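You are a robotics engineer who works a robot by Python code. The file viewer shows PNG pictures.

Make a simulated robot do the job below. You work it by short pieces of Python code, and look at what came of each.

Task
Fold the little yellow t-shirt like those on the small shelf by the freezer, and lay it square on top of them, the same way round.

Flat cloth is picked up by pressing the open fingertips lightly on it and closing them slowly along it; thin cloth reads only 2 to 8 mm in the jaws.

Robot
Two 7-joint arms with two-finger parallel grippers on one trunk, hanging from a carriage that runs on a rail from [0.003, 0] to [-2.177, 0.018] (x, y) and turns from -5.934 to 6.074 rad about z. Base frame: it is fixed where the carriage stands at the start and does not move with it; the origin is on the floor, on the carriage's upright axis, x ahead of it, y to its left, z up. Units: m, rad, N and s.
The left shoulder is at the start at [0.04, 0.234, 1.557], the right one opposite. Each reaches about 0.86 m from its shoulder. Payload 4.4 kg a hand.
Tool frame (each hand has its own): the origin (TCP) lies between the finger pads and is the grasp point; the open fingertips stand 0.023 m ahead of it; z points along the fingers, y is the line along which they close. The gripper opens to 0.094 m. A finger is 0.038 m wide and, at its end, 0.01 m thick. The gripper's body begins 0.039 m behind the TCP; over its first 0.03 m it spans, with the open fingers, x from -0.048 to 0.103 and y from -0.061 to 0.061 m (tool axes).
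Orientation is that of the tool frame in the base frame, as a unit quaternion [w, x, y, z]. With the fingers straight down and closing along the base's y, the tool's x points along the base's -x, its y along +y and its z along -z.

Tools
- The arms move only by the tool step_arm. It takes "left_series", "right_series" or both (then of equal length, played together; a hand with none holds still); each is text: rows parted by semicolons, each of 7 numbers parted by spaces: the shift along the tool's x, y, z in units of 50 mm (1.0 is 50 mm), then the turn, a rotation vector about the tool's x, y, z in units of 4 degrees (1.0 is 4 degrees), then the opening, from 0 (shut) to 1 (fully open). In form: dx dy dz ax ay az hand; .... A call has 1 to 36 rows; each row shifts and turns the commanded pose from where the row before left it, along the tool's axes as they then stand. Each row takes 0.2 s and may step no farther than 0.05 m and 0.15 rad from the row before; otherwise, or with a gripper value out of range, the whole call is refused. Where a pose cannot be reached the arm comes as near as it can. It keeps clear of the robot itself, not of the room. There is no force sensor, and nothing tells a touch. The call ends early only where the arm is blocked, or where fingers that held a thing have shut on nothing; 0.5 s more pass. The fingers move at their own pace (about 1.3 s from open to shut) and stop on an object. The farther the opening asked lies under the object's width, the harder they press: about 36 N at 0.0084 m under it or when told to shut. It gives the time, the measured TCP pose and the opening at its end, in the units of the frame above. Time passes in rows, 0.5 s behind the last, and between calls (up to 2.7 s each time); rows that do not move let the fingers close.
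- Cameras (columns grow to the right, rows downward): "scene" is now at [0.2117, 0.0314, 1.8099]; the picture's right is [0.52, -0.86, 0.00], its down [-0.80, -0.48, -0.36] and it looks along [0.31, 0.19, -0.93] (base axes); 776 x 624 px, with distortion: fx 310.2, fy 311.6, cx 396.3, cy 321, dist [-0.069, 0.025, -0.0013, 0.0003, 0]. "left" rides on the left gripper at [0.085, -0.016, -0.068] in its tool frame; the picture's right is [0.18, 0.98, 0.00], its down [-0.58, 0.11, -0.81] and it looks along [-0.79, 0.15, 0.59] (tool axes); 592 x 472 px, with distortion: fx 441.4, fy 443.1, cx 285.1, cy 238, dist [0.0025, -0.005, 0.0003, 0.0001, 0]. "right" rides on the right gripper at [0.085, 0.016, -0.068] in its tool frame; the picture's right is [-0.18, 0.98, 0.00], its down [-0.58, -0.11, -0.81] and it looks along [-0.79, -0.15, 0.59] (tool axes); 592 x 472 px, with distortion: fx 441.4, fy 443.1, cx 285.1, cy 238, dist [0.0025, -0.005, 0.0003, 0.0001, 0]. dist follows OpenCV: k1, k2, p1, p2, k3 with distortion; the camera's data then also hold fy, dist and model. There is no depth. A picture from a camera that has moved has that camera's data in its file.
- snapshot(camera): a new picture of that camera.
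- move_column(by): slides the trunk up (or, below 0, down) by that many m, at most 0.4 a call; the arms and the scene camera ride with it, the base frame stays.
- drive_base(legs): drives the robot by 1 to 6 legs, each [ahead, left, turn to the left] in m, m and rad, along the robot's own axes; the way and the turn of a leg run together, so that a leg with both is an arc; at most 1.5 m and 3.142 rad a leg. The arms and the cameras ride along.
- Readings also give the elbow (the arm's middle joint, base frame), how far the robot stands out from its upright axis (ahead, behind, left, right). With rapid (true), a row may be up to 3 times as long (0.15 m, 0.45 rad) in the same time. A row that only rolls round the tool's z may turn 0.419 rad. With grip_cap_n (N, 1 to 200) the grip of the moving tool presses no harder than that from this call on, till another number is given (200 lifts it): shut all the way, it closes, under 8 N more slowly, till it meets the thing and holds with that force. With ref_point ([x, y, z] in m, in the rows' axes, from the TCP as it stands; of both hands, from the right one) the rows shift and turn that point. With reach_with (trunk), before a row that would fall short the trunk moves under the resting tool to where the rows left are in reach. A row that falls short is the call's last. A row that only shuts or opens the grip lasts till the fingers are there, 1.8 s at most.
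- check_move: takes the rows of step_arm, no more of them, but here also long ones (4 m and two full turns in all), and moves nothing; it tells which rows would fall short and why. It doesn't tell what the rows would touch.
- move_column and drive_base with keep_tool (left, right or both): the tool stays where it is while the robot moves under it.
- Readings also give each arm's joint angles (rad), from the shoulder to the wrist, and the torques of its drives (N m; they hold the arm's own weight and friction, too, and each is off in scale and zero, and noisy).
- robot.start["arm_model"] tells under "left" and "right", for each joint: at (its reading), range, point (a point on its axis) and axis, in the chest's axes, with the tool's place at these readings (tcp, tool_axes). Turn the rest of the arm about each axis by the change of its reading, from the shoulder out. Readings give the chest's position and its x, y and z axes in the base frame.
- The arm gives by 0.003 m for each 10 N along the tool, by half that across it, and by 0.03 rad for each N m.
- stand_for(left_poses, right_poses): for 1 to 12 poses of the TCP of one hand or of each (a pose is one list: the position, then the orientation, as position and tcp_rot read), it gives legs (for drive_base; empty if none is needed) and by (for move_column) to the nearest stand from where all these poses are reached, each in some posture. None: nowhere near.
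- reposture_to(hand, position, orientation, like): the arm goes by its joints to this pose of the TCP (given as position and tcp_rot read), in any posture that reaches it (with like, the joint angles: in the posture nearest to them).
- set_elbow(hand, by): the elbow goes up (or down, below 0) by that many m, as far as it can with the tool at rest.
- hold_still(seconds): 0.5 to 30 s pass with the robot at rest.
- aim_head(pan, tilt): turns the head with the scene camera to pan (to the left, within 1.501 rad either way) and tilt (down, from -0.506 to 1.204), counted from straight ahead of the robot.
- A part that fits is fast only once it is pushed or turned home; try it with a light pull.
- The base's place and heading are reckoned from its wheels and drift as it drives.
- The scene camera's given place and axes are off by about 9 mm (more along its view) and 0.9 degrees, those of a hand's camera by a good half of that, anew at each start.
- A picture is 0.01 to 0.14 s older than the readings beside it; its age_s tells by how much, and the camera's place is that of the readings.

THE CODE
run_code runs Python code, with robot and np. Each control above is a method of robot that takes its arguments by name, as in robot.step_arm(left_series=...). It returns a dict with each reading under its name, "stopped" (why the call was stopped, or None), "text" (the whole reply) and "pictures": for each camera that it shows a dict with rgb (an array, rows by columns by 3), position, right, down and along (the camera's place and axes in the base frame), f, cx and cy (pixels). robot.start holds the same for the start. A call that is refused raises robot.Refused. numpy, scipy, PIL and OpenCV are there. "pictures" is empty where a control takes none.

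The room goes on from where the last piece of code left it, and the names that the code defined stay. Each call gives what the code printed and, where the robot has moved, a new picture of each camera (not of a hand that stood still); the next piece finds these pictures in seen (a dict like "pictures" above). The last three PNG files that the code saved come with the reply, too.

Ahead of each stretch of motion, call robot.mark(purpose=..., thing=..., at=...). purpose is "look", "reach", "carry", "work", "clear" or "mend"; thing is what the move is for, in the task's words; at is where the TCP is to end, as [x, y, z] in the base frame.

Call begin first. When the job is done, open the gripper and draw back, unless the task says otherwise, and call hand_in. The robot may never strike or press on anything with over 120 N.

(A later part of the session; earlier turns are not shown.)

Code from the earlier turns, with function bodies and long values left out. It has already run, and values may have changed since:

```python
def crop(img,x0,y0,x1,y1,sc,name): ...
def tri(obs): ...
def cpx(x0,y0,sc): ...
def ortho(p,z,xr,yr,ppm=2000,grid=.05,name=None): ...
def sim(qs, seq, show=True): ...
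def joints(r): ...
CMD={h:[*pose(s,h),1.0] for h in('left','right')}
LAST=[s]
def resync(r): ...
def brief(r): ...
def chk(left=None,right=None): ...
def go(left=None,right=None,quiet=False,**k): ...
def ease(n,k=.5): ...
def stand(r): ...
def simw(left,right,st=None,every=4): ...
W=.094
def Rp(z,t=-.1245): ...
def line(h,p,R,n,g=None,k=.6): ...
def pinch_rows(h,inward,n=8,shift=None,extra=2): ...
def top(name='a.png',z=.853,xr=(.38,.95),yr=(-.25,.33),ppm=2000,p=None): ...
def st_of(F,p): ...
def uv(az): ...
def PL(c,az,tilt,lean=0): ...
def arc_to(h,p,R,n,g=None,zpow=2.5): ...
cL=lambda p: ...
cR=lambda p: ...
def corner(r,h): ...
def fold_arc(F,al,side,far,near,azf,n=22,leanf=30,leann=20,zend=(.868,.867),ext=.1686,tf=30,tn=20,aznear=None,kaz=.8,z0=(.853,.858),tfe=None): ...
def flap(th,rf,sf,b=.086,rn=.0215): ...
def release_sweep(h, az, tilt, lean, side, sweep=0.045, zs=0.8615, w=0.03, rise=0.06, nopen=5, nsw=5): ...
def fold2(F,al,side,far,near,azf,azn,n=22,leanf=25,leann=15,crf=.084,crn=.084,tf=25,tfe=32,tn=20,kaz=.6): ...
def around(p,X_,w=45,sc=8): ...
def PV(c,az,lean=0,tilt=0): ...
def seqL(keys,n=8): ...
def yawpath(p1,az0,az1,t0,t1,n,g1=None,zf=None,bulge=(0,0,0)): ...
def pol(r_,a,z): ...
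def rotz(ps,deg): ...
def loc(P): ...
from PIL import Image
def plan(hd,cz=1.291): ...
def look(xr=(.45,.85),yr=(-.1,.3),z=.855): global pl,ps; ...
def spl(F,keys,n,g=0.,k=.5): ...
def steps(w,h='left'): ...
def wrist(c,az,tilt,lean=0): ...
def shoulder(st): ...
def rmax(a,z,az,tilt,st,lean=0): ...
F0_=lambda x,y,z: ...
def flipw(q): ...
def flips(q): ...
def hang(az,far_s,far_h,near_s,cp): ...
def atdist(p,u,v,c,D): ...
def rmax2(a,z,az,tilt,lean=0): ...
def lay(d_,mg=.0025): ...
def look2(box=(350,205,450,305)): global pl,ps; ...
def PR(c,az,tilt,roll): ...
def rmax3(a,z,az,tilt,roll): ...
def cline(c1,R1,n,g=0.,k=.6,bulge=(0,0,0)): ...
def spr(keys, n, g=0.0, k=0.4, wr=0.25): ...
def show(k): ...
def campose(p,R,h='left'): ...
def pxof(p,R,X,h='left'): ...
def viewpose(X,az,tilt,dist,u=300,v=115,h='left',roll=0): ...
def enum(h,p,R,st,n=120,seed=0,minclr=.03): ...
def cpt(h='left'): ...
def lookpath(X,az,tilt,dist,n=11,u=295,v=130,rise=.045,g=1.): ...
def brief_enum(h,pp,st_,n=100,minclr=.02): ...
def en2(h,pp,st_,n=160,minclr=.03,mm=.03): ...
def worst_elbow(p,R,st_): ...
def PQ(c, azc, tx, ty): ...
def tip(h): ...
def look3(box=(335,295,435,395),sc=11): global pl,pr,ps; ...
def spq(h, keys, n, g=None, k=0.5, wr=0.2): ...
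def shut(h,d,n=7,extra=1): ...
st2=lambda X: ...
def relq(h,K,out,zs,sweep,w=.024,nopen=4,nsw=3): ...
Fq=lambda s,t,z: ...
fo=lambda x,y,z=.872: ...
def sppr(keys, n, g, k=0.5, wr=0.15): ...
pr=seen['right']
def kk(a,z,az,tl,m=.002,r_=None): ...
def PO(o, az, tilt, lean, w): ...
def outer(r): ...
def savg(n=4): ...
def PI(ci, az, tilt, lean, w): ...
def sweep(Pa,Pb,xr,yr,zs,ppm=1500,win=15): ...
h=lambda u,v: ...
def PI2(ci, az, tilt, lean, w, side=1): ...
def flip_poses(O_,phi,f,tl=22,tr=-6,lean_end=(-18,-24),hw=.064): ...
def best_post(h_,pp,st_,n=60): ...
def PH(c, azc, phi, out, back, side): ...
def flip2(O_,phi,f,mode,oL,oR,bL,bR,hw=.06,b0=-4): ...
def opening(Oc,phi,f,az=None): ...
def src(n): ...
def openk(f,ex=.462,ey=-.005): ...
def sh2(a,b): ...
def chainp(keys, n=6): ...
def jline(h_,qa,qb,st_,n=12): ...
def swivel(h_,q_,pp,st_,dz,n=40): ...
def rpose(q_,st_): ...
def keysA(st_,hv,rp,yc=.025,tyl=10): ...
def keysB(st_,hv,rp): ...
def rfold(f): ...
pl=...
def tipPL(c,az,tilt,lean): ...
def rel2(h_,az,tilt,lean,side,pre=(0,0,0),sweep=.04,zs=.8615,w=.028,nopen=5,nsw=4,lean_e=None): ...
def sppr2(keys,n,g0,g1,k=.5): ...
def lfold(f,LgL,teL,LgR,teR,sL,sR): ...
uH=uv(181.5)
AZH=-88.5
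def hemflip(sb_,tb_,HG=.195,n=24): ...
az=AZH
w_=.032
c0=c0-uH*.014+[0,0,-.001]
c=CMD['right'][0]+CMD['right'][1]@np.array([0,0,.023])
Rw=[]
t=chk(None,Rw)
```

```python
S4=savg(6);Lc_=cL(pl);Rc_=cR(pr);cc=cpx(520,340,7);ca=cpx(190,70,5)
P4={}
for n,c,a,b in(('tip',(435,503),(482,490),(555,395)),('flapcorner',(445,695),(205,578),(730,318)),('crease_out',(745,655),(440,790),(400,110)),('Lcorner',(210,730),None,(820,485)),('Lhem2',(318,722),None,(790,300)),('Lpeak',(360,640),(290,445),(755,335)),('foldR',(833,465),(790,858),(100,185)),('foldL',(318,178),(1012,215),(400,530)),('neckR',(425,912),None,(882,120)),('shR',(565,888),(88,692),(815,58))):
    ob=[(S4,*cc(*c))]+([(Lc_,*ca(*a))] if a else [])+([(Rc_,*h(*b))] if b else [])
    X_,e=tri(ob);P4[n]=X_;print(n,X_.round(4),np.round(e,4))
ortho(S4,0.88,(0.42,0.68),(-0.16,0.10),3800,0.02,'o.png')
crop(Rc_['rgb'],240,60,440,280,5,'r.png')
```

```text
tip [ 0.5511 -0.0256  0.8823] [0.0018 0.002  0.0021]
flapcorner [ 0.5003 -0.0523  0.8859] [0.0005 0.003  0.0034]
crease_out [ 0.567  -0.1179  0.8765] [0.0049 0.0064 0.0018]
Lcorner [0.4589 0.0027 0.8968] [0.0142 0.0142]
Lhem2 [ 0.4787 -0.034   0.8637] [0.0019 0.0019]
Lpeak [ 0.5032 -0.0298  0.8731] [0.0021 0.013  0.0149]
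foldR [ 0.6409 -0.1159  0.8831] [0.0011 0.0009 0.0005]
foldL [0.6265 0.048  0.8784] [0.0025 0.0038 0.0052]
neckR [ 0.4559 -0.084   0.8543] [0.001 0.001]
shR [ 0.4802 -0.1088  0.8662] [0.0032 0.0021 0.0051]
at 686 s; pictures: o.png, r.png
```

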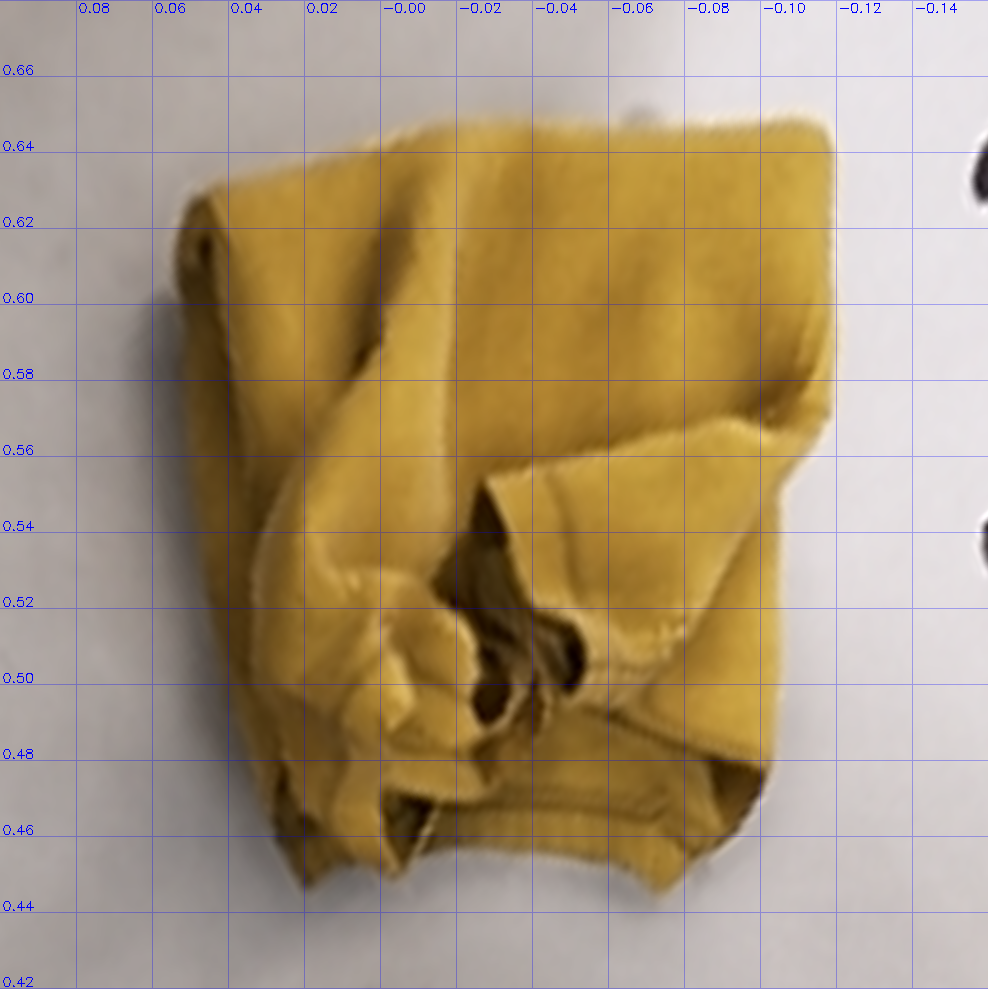

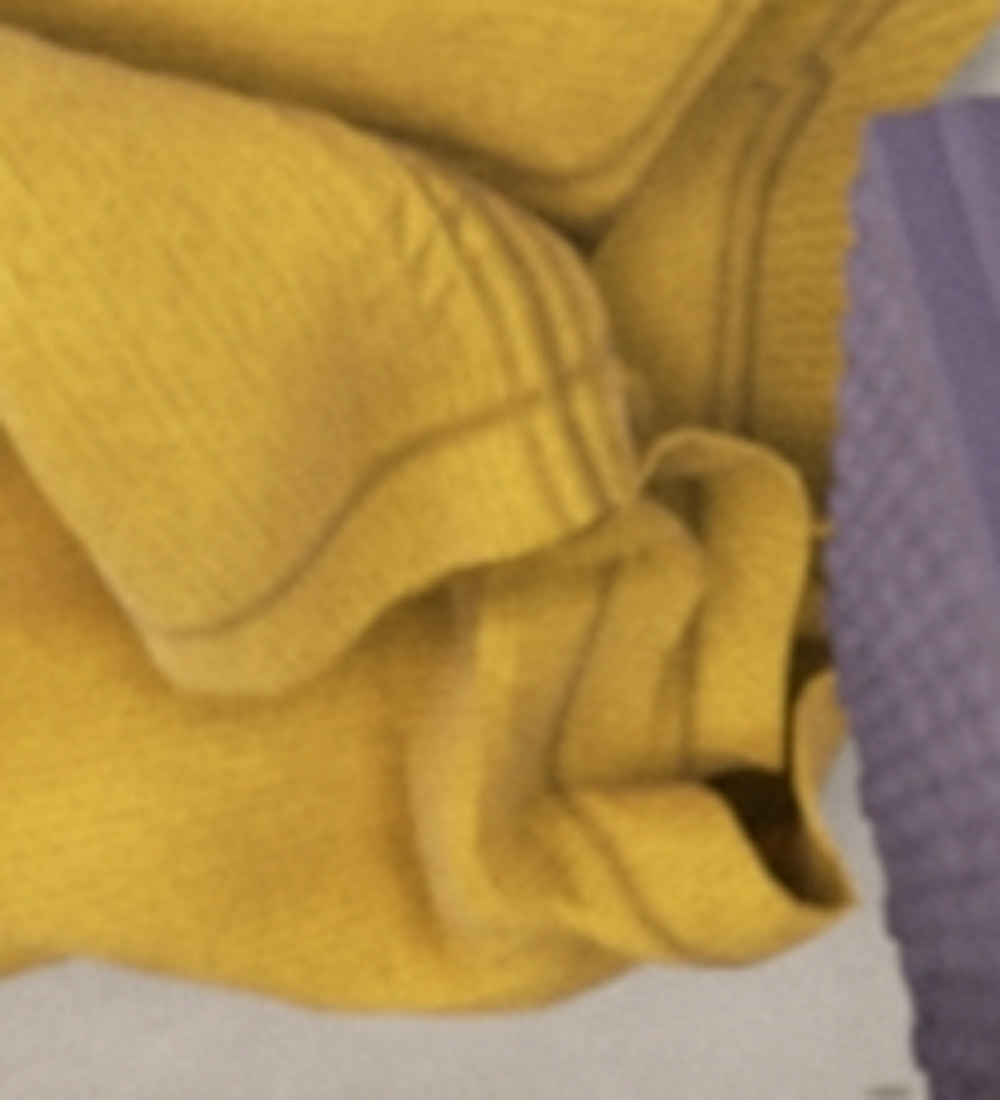

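```python
q0=joints(LAST[0]);st0=stand(LAST[0]);cl=tuple(CMD['left'][:2]);cr=tuple(CMD['right'][:2])
ch=st0[1]
Rpin=PL([.545,-.05,.871],-77,0,7);Rhov=PL([.545,-.05,.92],-77,0,7);Rend=PL([.494,-.09,.875],1.5,0,35)
Lmid=PL([.52,.115,1.04],60,5,0)
for hd in(20,12,5):
    st=(hd,ch)
    Lh=PL([.49,.08,.97],10,5,-8);Lp=PL([.485,.02,.872],10,5,-8);Le=PL([.494,.02,.875],1.5,5,-25)
    keys=[('now',st0,cl,cr),('a',st0,Lmid,Rhov),('turn',st,Lmid,Rhov),('Rpin',st,Lmid,Rpin),('Rup',st,Lmid,PL([.52,-.06,.905],-40,0,15)),('Rend',st,Lh,Rend),('Lpin',st,Lp,Rend),('Lend',st,Le,Rend),
      ('up',st,PL([.49,.05,.93],45,-5,-10),PL([.49,-.12,.93],-45,-5,10)),('pin3',st,PL([.475,.015,.852],91.5,-8,0),PL([.477,-.095,.852],-88.5,-8,0)),('hang',st,PL([.53,.015,1.03],91.5,-8,0),PL([.53,-.095,1.03],-88.5,-8,0)),('lay',st,PL([.64,.015,.885],91.5,-8,20),PL([.64,-.095,.885],-88.5,-8,-20))]
    print(hd);q,o=sim(q0,chainp(keys,6));print('worst',o[:,:2].max(0).round(4),o[:,2:].min(0).round(3))
```

```text
20
a       err 0.006 0.000 arms 0.075 L wall 0.081 R lid 0.121 elb [0.24 0.29 1.23] [ 0.48 -0.37  1.2 ] [ 1.5 -0.4 -1.6  1.   1.4 -1.6 -1.4] [ 0.8  1.3 -1.2  2.1  1.1 -1.3 -0.2]
turn    err 0.000 0.000 arms 0.075 L wall 0.015 R lid 0.121 elb [0.31 0.36 1.23] [ 0.42 -0.37  1.12] [ 1.5  0.1 -1.6  1.4  1.4 -1.6 -1.1] [ 1.   0.8 -1.2  1.9  1.  -1.5 -0.5]
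Rpin    err 0.000 0.000 arms 0.089 L wall 0.015 R lid 0.072 elb [0.31 0.36 1.23] [ 0.41 -0.36  1.1 ] [ 1.5  0.1 -1.6  1.4  1.4 -1.6 -1.1] [ 0.9  0.8 -1.3  1.8  1.  -1.4 -0.5]
Rup     err 0.000 0.000 arms 0.123 L wall 0.015 R table 0.099 elb [0.31 0.36 1.23] [ 0.4  -0.41  1.13] [ 1.5  0.1 -1.6  1.4  1.4 -1.6 -1.1] [ 0.9  0.9 -1.3  2.   1.  -1.2 -1. ]
Rend    err 0.000 0.000 arms 0.127 L wall 0.000 R lid 0.046 elb [0.3  0.37 1.19] [ 0.36 -0.47  1.15] [ 1.3  0.1 -1.6  1.5  1.3 -1.3 -1.9] [ 0.8  1.1 -1.4  1.9  1.5 -0.7 -2.2]
Lpin    err 0.000 0.000 arms 0.042 L poster 0.035 R lid 0.046 elb [0.3  0.31 1.13] [ 0.36 -0.47  1.15] [ 1.2 -0.  -1.7  1.3  1.2 -1.2 -1.9] [ 0.8  1.1 -1.4  1.9  1.5 -0.7 -2.2]
Lend    err 0.000 0.000 arms 0.068 L poster -0.009 R lid 0.046 elb [0.28 0.34 1.11] [ 0.36 -0.47  1.15] [ 1.1  0.1 -1.6  1.3  1.3 -1.  -2.2] [ 0.8  1.1 -1.4  1.9  1.5 -0.7 -2.2]
up      err 0.000 0.000 arms 0.080 L poster 0.012 R table 0.099 elb [0.29 0.35 1.14] [ 0.38 -0.46  1.17] [ 1.2  0.1 -1.6  1.5  1.3 -1.3 -1.3] [ 1.   1.1 -1.3  2.1  1.2 -1.2 -1. ]
pin3    err 0.000 0.000 arms 0.032 L poster 0.026 R table 0.041 elb [0.28 0.29 1.09] [ 0.39 -0.42  1.11] [ 1.1 -0.1 -1.6  1.3  1.2 -1.3 -0.5] [ 0.8  1.  -1.3  2.   1.1 -1.3 -0.2]
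hang    err 0.000 0.000 arms 0.030 L poster 0.084 R table 0.198 elb [0.32 0.28 1.19] [ 0.42 -0.42  1.18] [ 1.3 -0.1 -1.4  1.2  1.4 -1.6 -0.6] [ 1.1  1.  -1.2  2.   1.4 -1.6 -0.3]
lay     err 0.091 0.000 arms 0.078 L lid 0.099 R lid 0.074 elb [0.32 0.19 1.17] [ 0.45 -0.31  1.13] [ 1.3 -0.4 -1.7  0.4  1.7 -1.4 -1.1] [ 1.1  0.7 -1.2  1.1  1.5 -1.6 -0.9]
worst [0.0909 0.0001] [ 0.023 -0.009  0.041]
12
a       err 0.006 0.000 arms 0.075 L wall 0.081 R lid 0.121 elb [0.24 0.29 1.23] [ 0.48 -0.37  1.2 ] [ 1.5 -0.4 -1.6  1.   1.4 -1.6 -1.4] [ 0.8  1.3 -1.2  2.1  1.1 -1.3 -0.2]
turn    err 0.000 0.000 arms 0.073 L wall -0.005 R lid 0.121 elb [0.34 0.38 1.23] [ 0.4  -0.36  1.11] [ 1.5  0.3 -1.5  1.6  1.4 -1.6 -1. ] [ 1.   0.6 -1.3  1.8  1.  -1.5 -0.5]
Rpin    err 0.000 0.000 arms 0.087 L wall -0.005 R lid 0.072 elb [0.34 0.38 1.23] [ 0.39 -0.35  1.09] [ 1.5  0.3 -1.5  1.6  1.4 -1.6 -1. ] [ 0.9  0.6 -1.3  1.7  1.  -1.5 -0.6]
Rup     err 0.000 0.000 arms 0.125 L wall -0.005 R table 0.099 elb [0.34 0.38 1.23] [ 0.38 -0.4   1.12] [ 1.5  0.3 -1.5  1.6  1.4 -1.6 -1. ] [ 1.   0.8 -1.4  1.9  1.  -1.3 -1.1]
Rend    err 0.000 0.000 arms 0.127 L wall -0.016 R lid 0.046 elb [0.32 0.39 1.19] [ 0.33 -0.46  1.12] [ 1.3  0.3 -1.6  1.7  1.3 -1.3 -1.8] [ 0.9  1.  -1.4  1.8  1.5 -0.8 -2.3]
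Lpin    err 0.000 0.000 arms 0.042 L poster 0.031 R lid 0.046 elb [0.33 0.33 1.13] [ 0.33 -0.46  1.12] [ 1.2  0.1 -1.7  1.5  1.2 -1.2 -1.7] [ 0.9  1.  -1.4  1.8  1.5 -0.8 -2.3]
Lend    err 0.000 0.000 arms 0.068 L poster -0.006 R lid 0.046 elb [0.31 0.37 1.11] [ 0.33 -0.46  1.12] [ 1.1  0.2 -1.6  1.5  1.3 -1.  -2.1] [ 0.9  1.  -1.4  1.8  1.5 -0.8 -2.3]
up      err 0.000 0.000 arms 0.080 L wall 0.009 R table 0.099 elb [0.32 0.37 1.14] [ 0.36 -0.45  1.15] [ 1.2  0.2 -1.6  1.6  1.2 -1.3 -1.2] [ 1.   0.9 -1.4  2.   1.2 -1.3 -1.1]
pin3    err 0.000 0.000 arms 0.032 L poster 0.025 R table 0.041 elb [0.31 0.31 1.09] [ 0.36 -0.41  1.09] [ 1.1  0.1 -1.5  1.4  1.1 -1.3 -0.4] [ 0.9  0.8 -1.3  1.9  1.1 -1.3 -0.3]
hang    err 0.000 0.000 arms 0.031 L wall 0.072 R table 0.198 elb [0.35 0.3  1.18] [ 0.4  -0.41  1.17] [ 1.3  0.1 -1.4  1.4  1.3 -1.6 -0.5] [ 1.2  0.8 -1.2  1.9  1.4 -1.6 -0.3]
lay     err 0.060 0.000 arms 0.042 L lid 0.093 R lid 0.074 elb [0.34 0.14 1.17] [ 0.43 -0.28  1.13] [ 1.3 -0.4 -1.6  0.2  1.6 -1.5 -1.2] [ 1.1  0.4 -1.3  0.9  1.5 -1.6 -1. ]
worst [0.0597 0.0002] [ 0.015 -0.016  0.041]
5
a       err 0.006 0.000 arms 0.075 L wall 0.081 R lid 0.121 elb [0.24 0.29 1.23] [ 0.48 -0.37  1.2 ] [ 1.5 -0.4 -1.6  1.   1.4 -1.6 -1.4] [ 0.8  1.3 -1.2  2.1  1.1 -1.3 -0.2]
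turn    err 0.000 0.000 arms 0.072 L wall -0.018 R lid 0.121 elb [0.36 0.39 1.23] [ 0.38 -0.35  1.1 ] [ 1.5  0.4 -1.5  1.7  1.4 -1.6 -0.9] [ 1.   0.5 -1.3  1.7  1.  -1.5 -0.6]
Rpin    err 0.000 0.000 arms 0.085 L wall -0.018 R lid 0.072 elb [0.36 0.39 1.23] [ 0.37 -0.34  1.08] [ 1.5  0.4 -1.5  1.7  1.4 -1.6 -0.9] [ 1.   0.5 -1.3  1.6  1.  -1.5 -0.6]
Rup     err 0.000 0.000 arms 0.127 L wall -0.018 R table 0.099 elb [0.36 0.39 1.23] [ 0.36 -0.39  1.11] [ 1.5  0.4 -1.5  1.7  1.4 -1.6 -0.9] [ 1.   0.6 -1.4  1.8  1.  -1.3 -1.2]
Rend    err 0.000 0.000 arms 0.127 L wall -0.027 R lid 0.046 elb [0.35 0.4  1.19] [ 0.31 -0.45  1.1 ] [ 1.3  0.5 -1.6  1.8  1.3 -1.3 -1.7] [ 0.9  0.8 -1.4  1.7  1.5 -0.9 -2.3]
Lpin    err 0.000 0.000 arms 0.042 L poster 0.035 R lid 0.046 elb [0.35 0.34 1.13] [ 0.31 -0.45  1.1 ] [ 1.2  0.3 -1.7  1.6  1.1 -1.2 -1.7] [ 0.9  0.8 -1.4  1.7  1.5 -0.9 -2.3]
Lend    err 0.000 0.000 arms 0.068 L poster -0.004 R lid 0.046 elb [0.33 0.38 1.12] [ 0.31 -0.45  1.1 ] [ 1.1  0.4 -1.6  1.6  1.2 -0.9 -2. ] [ 0.9  0.8 -1.4  1.7  1.5 -0.9 -2.3]
up      err 0.000 0.000 arms 0.080 L wall -0.003 R table 0.099 elb [0.34 0.38 1.14] [ 0.34 -0.45  1.14] [ 1.2  0.4 -1.6  1.7  1.2 -1.3 -1.1] [ 1.1  0.8 -1.4  1.9  1.2 -1.3 -1.1]
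pin3    err 0.000 0.000 arms 0.032 L poster 0.021 R table 0.041 elb [0.33 0.32 1.08] [ 0.34 -0.4   1.08] [ 1.   0.2 -1.5  1.5  1.1 -1.3 -0.3] [ 0.9  0.6 -1.4  1.8  1.1 -1.4 -0.4]
hang    err 0.000 0.000 arms 0.031 L wall 0.057 R table 0.198 elb [0.37 0.32 1.18] [ 0.38 -0.4   1.16] [ 1.3  0.2 -1.4  1.5  1.3 -1.6 -0.4] [ 1.2  0.6 -1.2  1.8  1.4 -1.6 -0.4]
lay     err 0.039 0.000 arms 0.027 L lid 0.085 R lid 0.074 elb [0.37 0.15 1.16] [ 0.41 -0.23  1.14] [ 1.2 -0.2 -1.4  0.3  1.5 -1.6 -1.1] [ 1.2  0.2 -1.3  0.6  1.5 -1.6 -1.1]
worst [0.0391 0.0001] [ 0.014 -0.027  0.041]
at 686 s; pictures: none, as the robot has not moved
```

```python
Lmid=PL([.525,.125,1.035],45,8,0);Rhov=PL([.547,-.052,.925],-77,0,7)
n=10
Lw=line('left',*Lmid,n,g=.05/W,k=.5);Rw=line('right',*Rhov,n,g=.045/W,k=.5)
print(steps(Lw,'left'),steps(Rw,'right'));simw(Lw,Rw,every=3);t=chk(Lw,Rw)
if 'every row' in t:
    robot.mark(purpose='mend',thing='hem corners of the yellow t-shirt (curled back)',at=[float(v) for v in Rhov[0]])
    r=go(Lw,Rw)
    if not r['stopped']:
        r=robot.drive_base(legs=[[0,0,-0.345]],keep_tool='both');LAST[0]=r;brief(r);resync(r);print(stand(r))
    look3((440,300,580,440),7)
```

```text
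(np.float64(0.0095), 0.1) (np.float64(0.0118), 0.03)
0       err 0.000 0.000 arms 0.191 L wall 0.065 R table 0.155 elb [0.23 0.31 1.32] [ 0.44 -0.42  1.27] [ 1.7 -0.3 -1.8  1.   1.8 -1.5 -1. ] [ 0.8  1.6 -1.2  2.2  1.3 -1.2 -0.2]
3       err 0.000 0.000 arms 0.157 L wall 0.072 R table 0.146 elb [0.24 0.3  1.31] [ 0.46 -0.41  1.24] [ 1.7 -0.4 -1.8  1.   1.7 -1.4 -1.2] [ 0.8  1.5 -1.2  2.2  1.2 -1.2 -0.2]
6       err 0.000 0.000 arms 0.110 L wall 0.079 R table 0.136 elb [0.24 0.3  1.28] [ 0.47 -0.38  1.22] [ 1.6 -0.4 -1.8  1.   1.6 -1.4 -1.5] [ 0.8  1.4 -1.2  2.2  1.1 -1.3 -0.2]
9       err 0.001 0.000 arms 0.076 L wall 0.081 R lid 0.126 elb [0.24 0.29 1.23] [ 0.48 -0.37  1.2 ] [ 1.5 -0.4 -1.6  1.   1.3 -1.5 -1.7] [ 0.8  1.4 -1.2  2.2  1.1 -1.3 -0.2]
worst [0.0009 0.0002] [0.0762 0.0647 0.1261]
check: every row is in reach
t 688.1 stopped None base [-0.0009, -0.0005, 0.712] chest [-0.0001, -0.0, 1.2687]
left [0.5288 0.1285 1.0592] dev mm [-0.1 -0.4  0.2] deg 0.30 w 0.051 elb [0.243, 0.288, 1.28] 
   q [1.63, -0.405, -1.829, 1.005, 1.632, -1.349, -1.655] tau [28.12, 1.13, 9.82, -1.73, -0.1, 0.12, 0.01]
right [ 0.5446 -0.0527  0.9473] dev mm [ 0.3 -0.1 -0.5] deg 0.40 w 0.0465 elb [0.482, -0.368, 1.197] 
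   q [0.763, 1.349, -1.182, 2.154, 1.079, -1.302, -0.243] tau [12.5, 12.73, 5.87, 1.68, -0.67, -0.17, 0.14]
t 691.5 stopped None base [0.0023, 0.0028, 0.367] chest [-0.0001, 0.0001, 1.2723]
left [0.5286 0.1293 1.059 ] dev mm [-0.3  0.4 -0. ] deg 0.36 w 0.051 elb [0.307, 0.354, 1.305] 
   q [1.684, 0.04, -1.883, 1.414, 1.59, -1.311, -1.351] tau [31.06, 0.18, 11.62, -2.03, -0.1, -0.03, -0.05]
right [ 0.5446 -0.0518  0.9476] dev mm [ 0.3  0.8 -0.2] deg 0.42 w 0.0465 elb [0.427, -0.367, 1.126] 
   q [0.96, 0.85, -1.244, 1.899, 1.038, -1.508, -0.435] tau [18.31, 6.29, 6.66, 2.77, -0.67, -0.18, 0.23]
(np.float64(21.027551081301212), 1.2723)
at 692 s; pictures: scene, right, left, l.png, r.png, c.png
```

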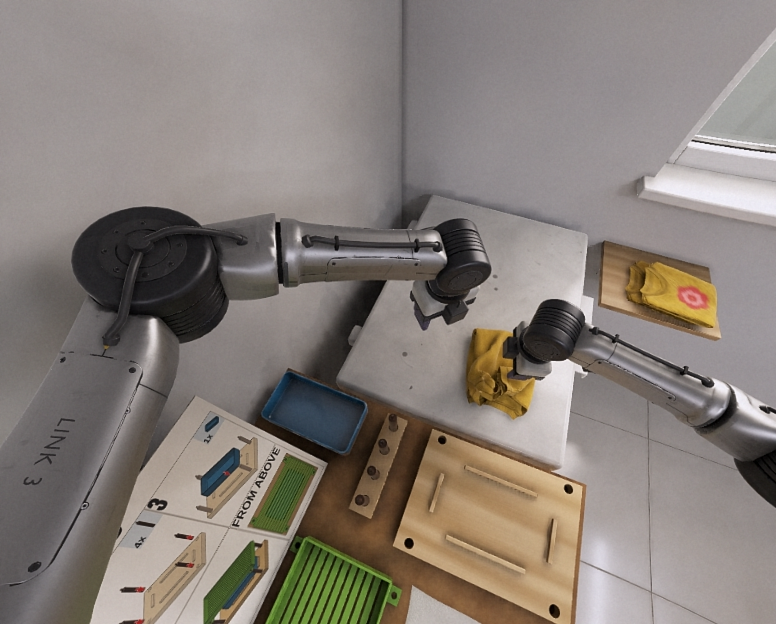

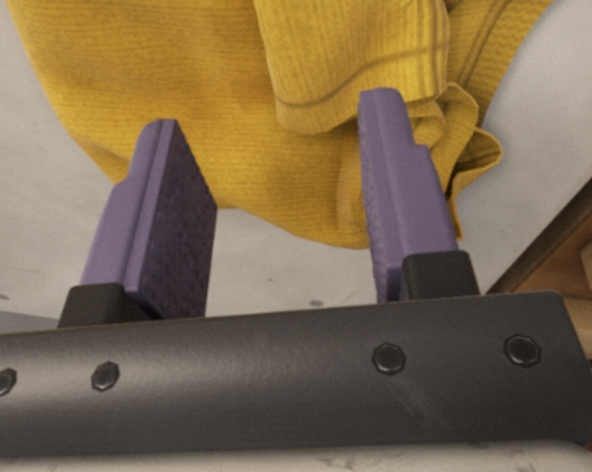

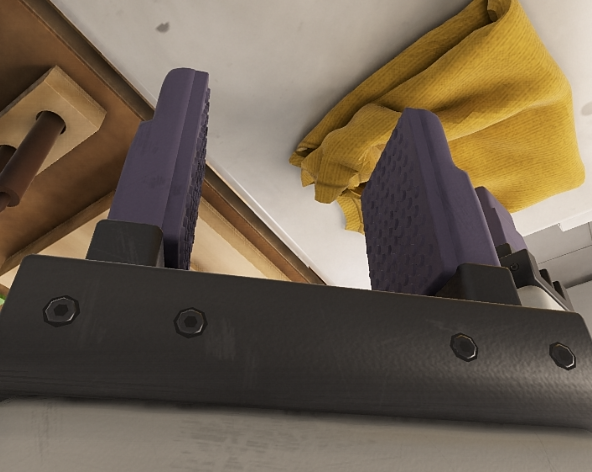

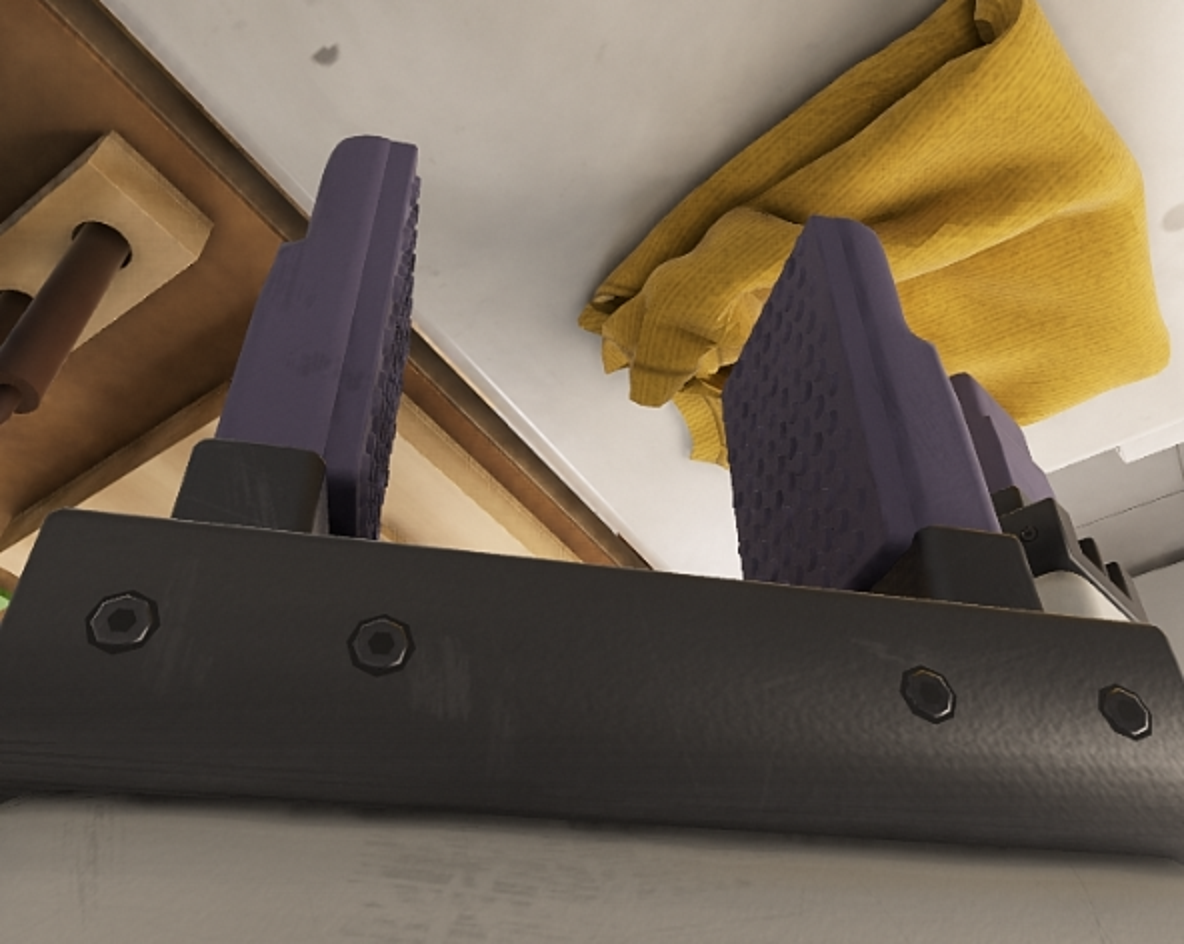

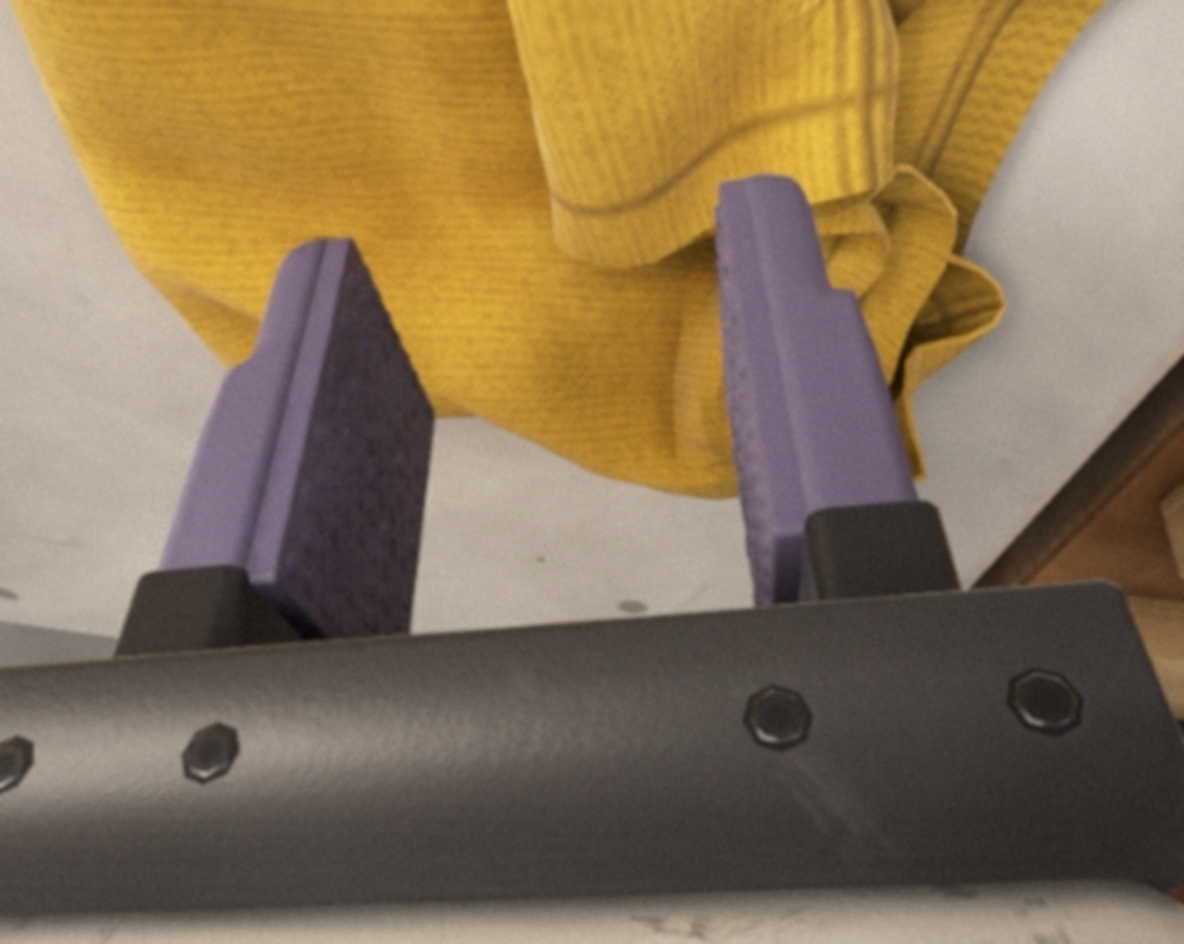

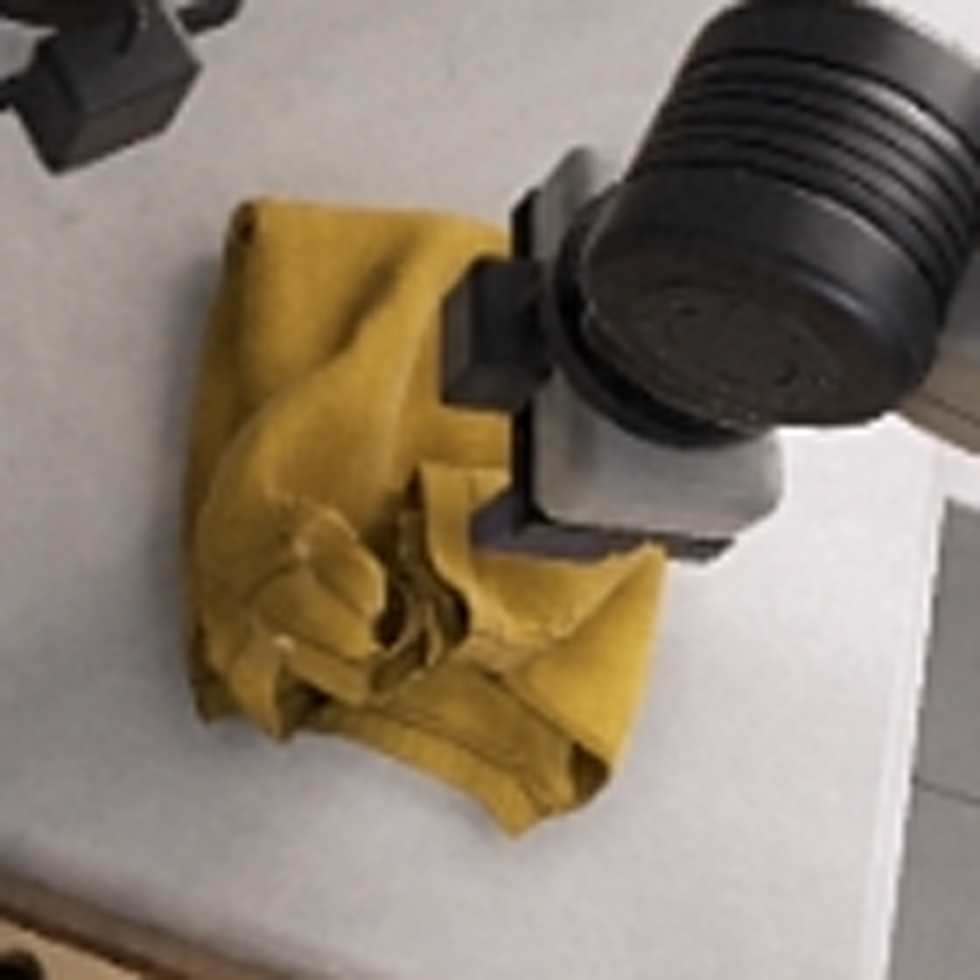

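```python
R2=cR(pr)
for n,a,b in(('tip',(545,385),(556,232)),('hemline@fold',(536,372),(553,200)),('seam@hemline',(700,280),(845,100)),('seam@hem',(720,325),(858,197)),('loop',(748,293),(905,167))):
    X_,e=tri([(Rc_,*h(*a)),(R2,*h(*b))]);print(n,X_.round(4),np.round(e,4))
ortho(R2,0.886,(0.46,0.62),(-0.10,0.04),6000,0.01,'o.png')
```

```text
tip [ 0.5518 -0.03    0.8818] [0.0005 0.0005]
hemline@fold [ 0.5521 -0.0418  0.8874] [0.0003 0.0003]
seam@hemline [ 0.5046 -0.0592  0.8761] [0.0009 0.0009]
seam@hem [ 0.499  -0.0448  0.8803] [0.0002 0.0002]
loop [ 0.4897 -0.0442  0.8687] [0.0005 0.0005]
at 692 s; pictures: o.png
```

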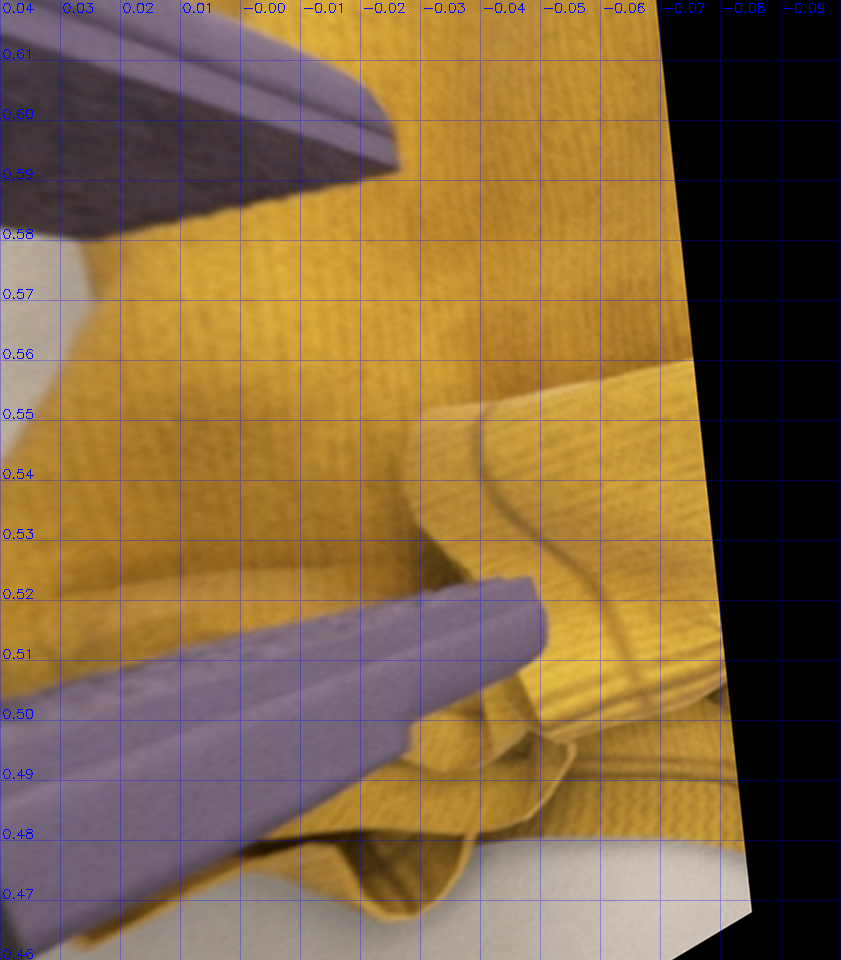

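```python
Rw=line('right',*PL([.543,-.052,.870],-77,0,7),6,g=.045/W)
r=go(None,Rw)
s=robot.snapshot(camera='right'); Image.fromarray(s['pictures']['right']['rgb']).resize((1184,944)).save('r0.png')
r=go(None,pinch_rows('right',-uv(13),n=8,shift=.014))
look3((450,310,570,430),8);Image.open('r0.png').save('l.png')
```

```text
t 693.5 stopped None base [0.0023, 0.0028, 0.367] chest [-0.0, -0.0, 1.2723]
left [0.5286 0.129  1.0591] dev mm [ 0.  -0.3  0.1] deg 0.00 w 0.051 elb [0.307, 0.354, 1.305] 
   q [1.684, 0.04, -1.883, 1.414, 1.592, -1.311, -1.351] tau [31.01, 0.81, 11.66, -1.66, -0.09, 0.01, -0.03]
right [ 0.5403 -0.0527  0.8925] dev mm [ 0.  -0.1 -0.3] deg 0.29 w 0.0423 elb [0.417, -0.364, 1.103] 
   q [0.88, 0.826, -1.276, 1.827, 0.963, -1.405, -0.452] tau [18.21, 7.85, 6.22, 3.21, -0.49, -0.13, 0.2]
t 696.1 stopped None base [0.0023, 0.0028, 0.367] chest [0.0001, -0.0, 1.2723]
left [0.5288 0.129  1.0591] dev mm [ 0.2 -0.3  0.1] deg 0.00 w 0.051 elb [0.307, 0.354, 1.305] 
   q [1.684, 0.04, -1.883, 1.414, 1.592, -1.311, -1.351] tau [30.83, 0.79, 11.63, -1.66, -0.12, -0.02, -0.08]
right [ 0.5265 -0.0557  0.8925] dev mm [-0.1  0.1 -0.3] deg 0.27 w 0.0039 elb [0.413, -0.369, 1.102] 
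   q [0.866, 0.84, -1.281, 1.874, 0.946, -1.419, -0.419] tau [17.07, 6.95, 5.47, 3.15, -0.4, -0.1, 0.25]
at 696 s; pictures: scene, right, r.png, c.png, l.png
```

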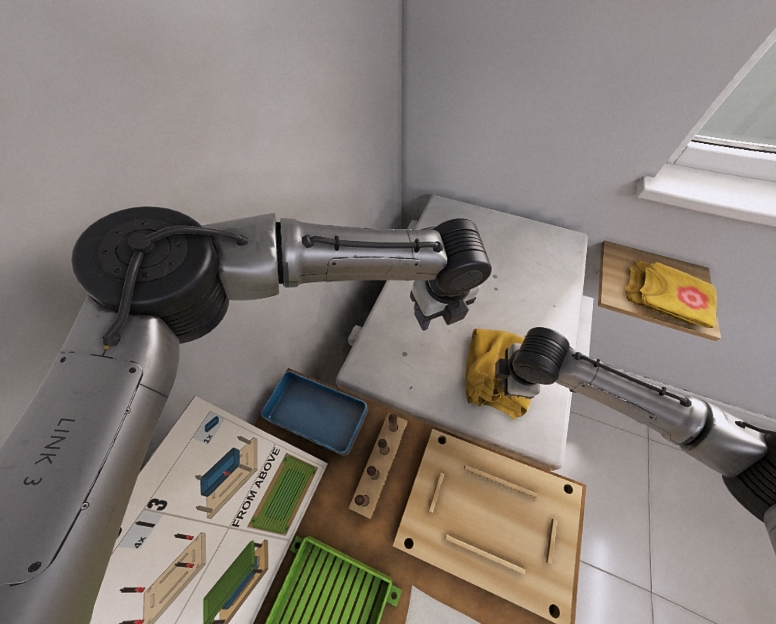

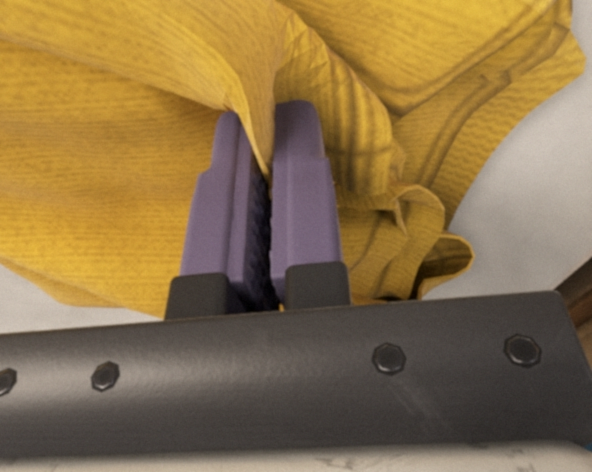

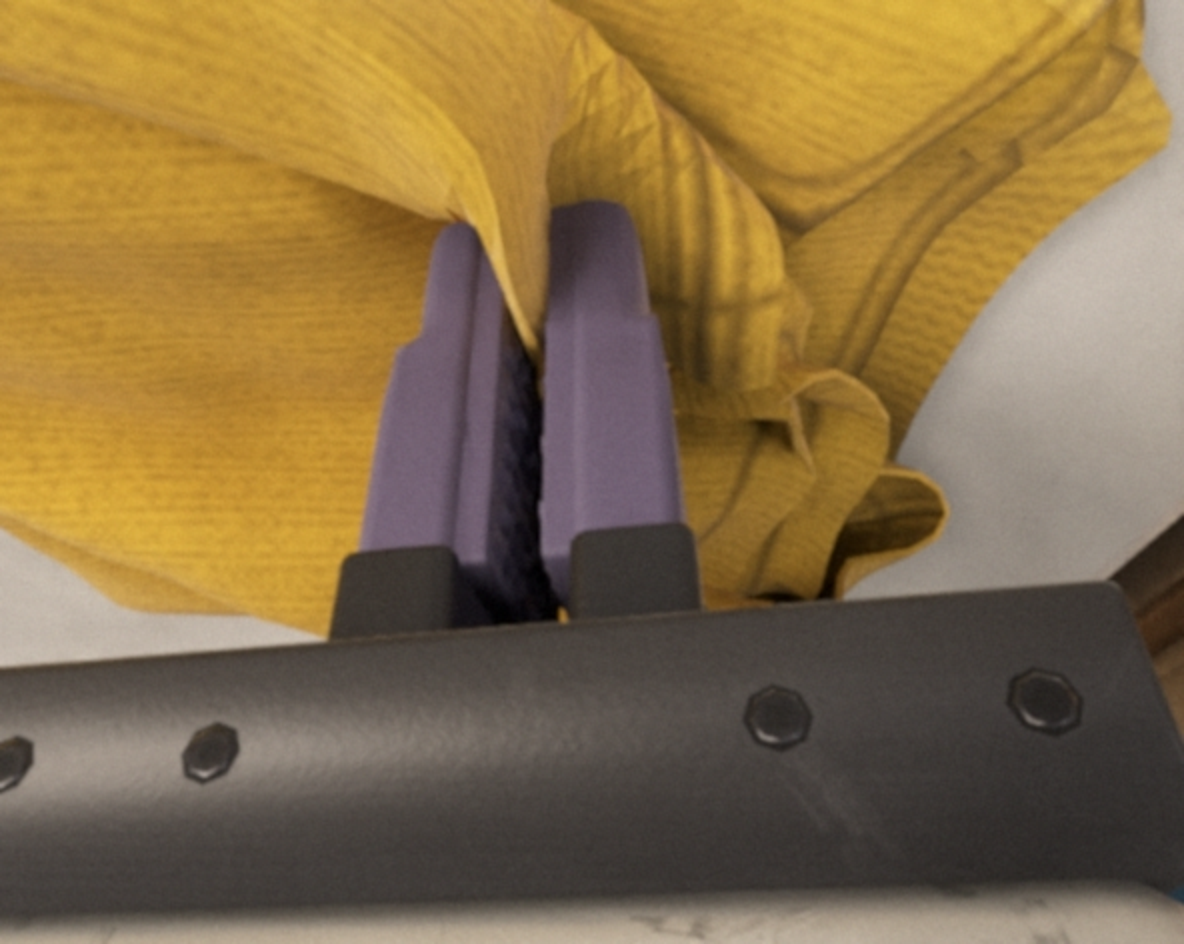

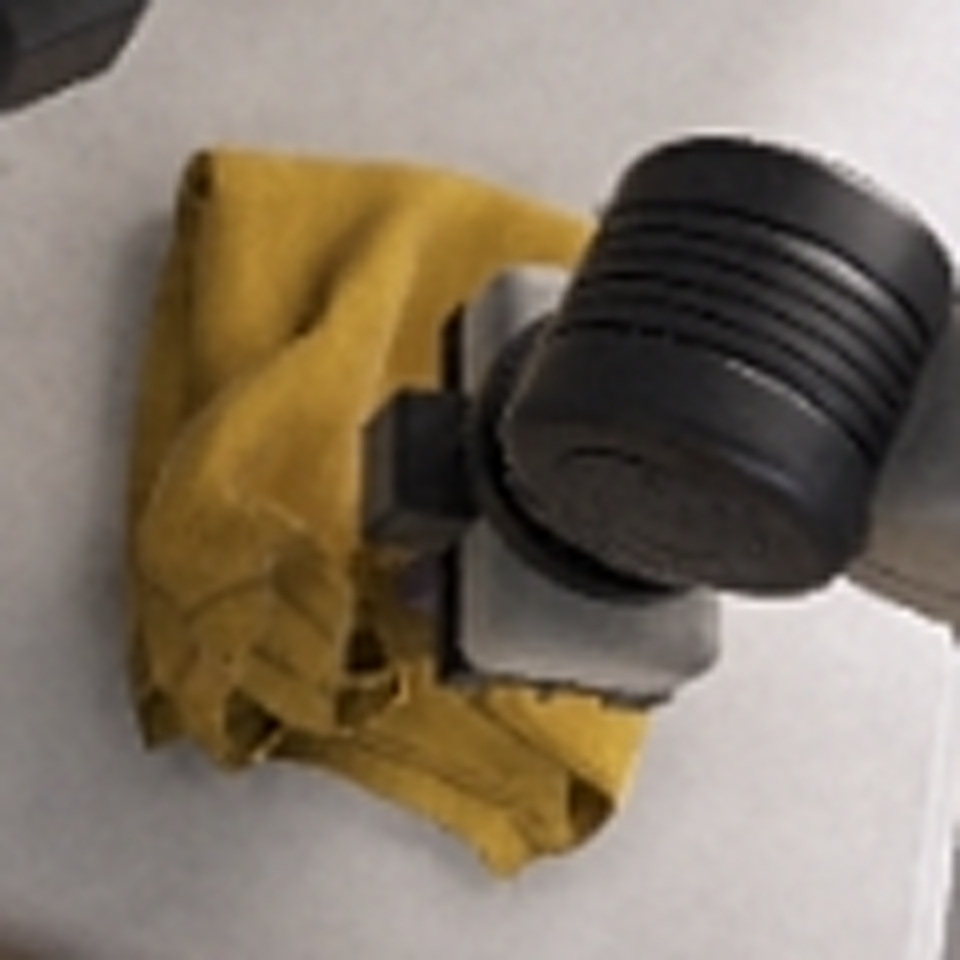

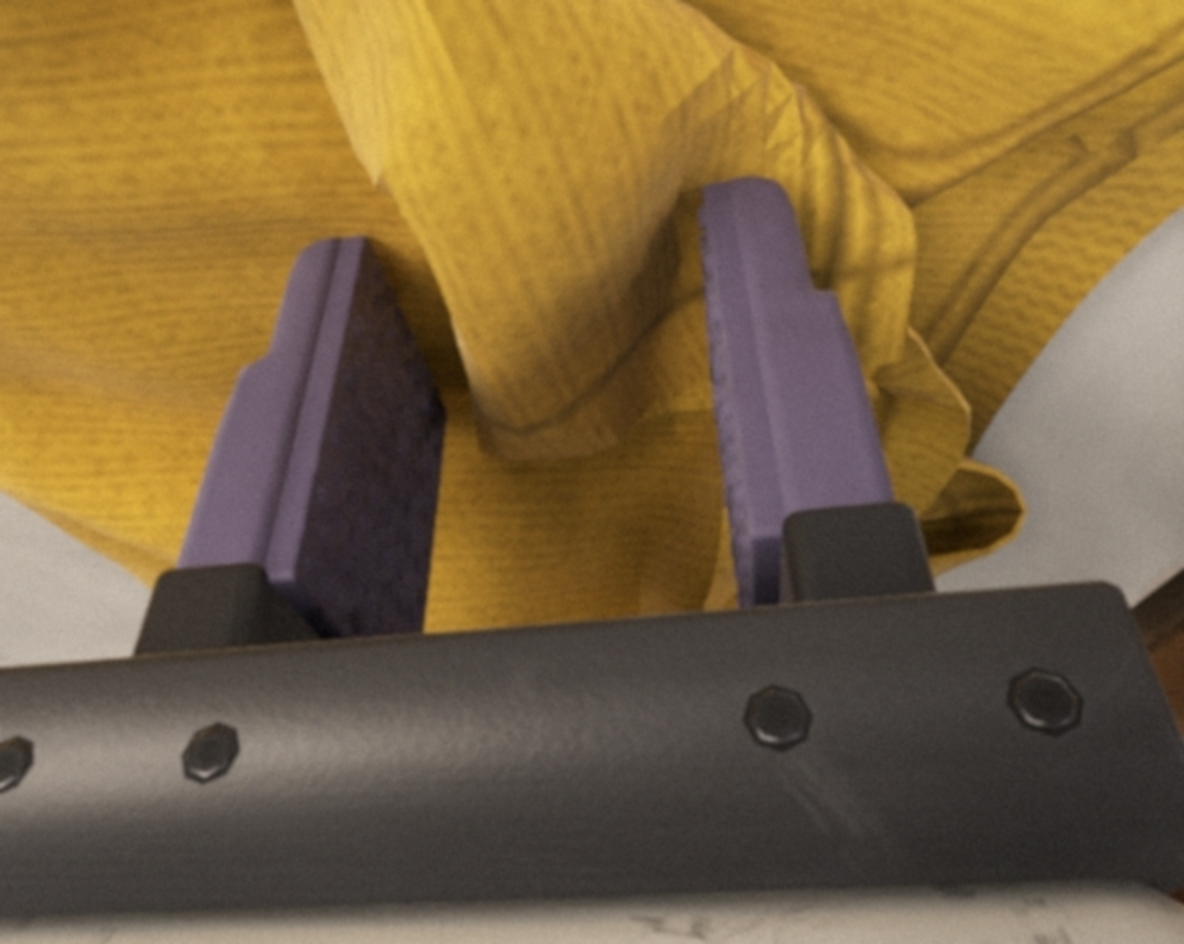

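```python
c0=CMD['right'][0]+CMD['right'][1]@np.array([0,0,.023]);print(c0)
keys=[(*c0,-77,0,7),(.523,-.059,.888,-66,0,11),(.509,-.071,.898,-42,0,20),(.499,-.083,.892,-16,0,29),(.496,-.092,.878,1.5,0,35)]
Rw=sppr(keys,16,0.)
print(steps(Rw,'right'));simw(None,Rw,every=5);t=chk(None,Rw)
if 'every row' in t:
    robot.mark(purpose='mend',thing='right hem corner of the yellow t-shirt (turn it back out)',at=[float(v) for v in Rw[-1][0]])
    r=go(None,Rw);look3((450,310,570,430),8)
```

```text
[ 0.5294 -0.0551  0.87  ]
(np.float64(0.0071), 0.116)
0       err 0.000 0.000 arms 0.096 L wall 0.021 R lid 0.076 elb [0.31 0.35 1.31] [ 0.41 -0.37  1.11] [ 1.7  0.  -1.9  1.4  1.6 -1.3 -1.4] [ 0.9  0.9 -1.3  1.9  0.9 -1.4 -0.5]
5       err 0.000 0.000 arms 0.132 L wall 0.021 R table 0.080 elb [0.31 0.35 1.31] [ 0.4  -0.41  1.13] [ 1.7  0.  -1.9  1.4  1.6 -1.3 -1.4] [ 0.9  1.  -1.3  2.1  0.9 -1.2 -0.8]
10      err 0.000 0.000 arms 0.172 L wall 0.021 R lid 0.073 elb [0.31 0.35 1.31] [ 0.37 -0.46  1.16] [ 1.7  0.  -1.9  1.4  1.6 -1.3 -1.4] [ 0.9  1.1 -1.4  2.1  1.  -0.8 -1.4]
15      err 0.000 0.000 arms 0.199 L wall 0.021 R lid 0.049 elb [0.31 0.35 1.31] [ 0.37 -0.47  1.16] [ 1.7  0.  -1.9  1.4  1.6 -1.3 -1.4] [ 0.9  1.2 -1.4  1.9  1.5 -0.6 -2.2]
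worst [0.     0.0002] [0.0959 0.0215 0.0489]
check: every row is in reach
t 699.8 stopped None base [0.0023, 0.0028, 0.367] chest [-0.0, 0.0001, 1.2723]
left [0.5287 0.129  1.0591] dev mm [ 0.1 -0.3  0.1] deg 0.00 w 0.051 elb [0.307, 0.354, 1.305] 
   q [1.684, 0.04, -1.883, 1.414, 1.592, -1.311, -1.351] tau [30.77, 0.57, 11.64, -1.95, -0.11, -0.04, -0.04]
right [ 0.4966 -0.1053  0.8964] dev mm [ 0.3 -0.1 -0.4] deg 0.15 w 0.0036 elb [0.366, -0.467, 1.16] 
   q [0.846, 1.171, -1.419, 1.939, 1.478, -0.656, -2.197] tau [13.45, 10.04, 6.23, 3.1, -0.34, 0.28, 0.24]
at 701 s; pictures: scene, right, l.png, r.png, c.png
```

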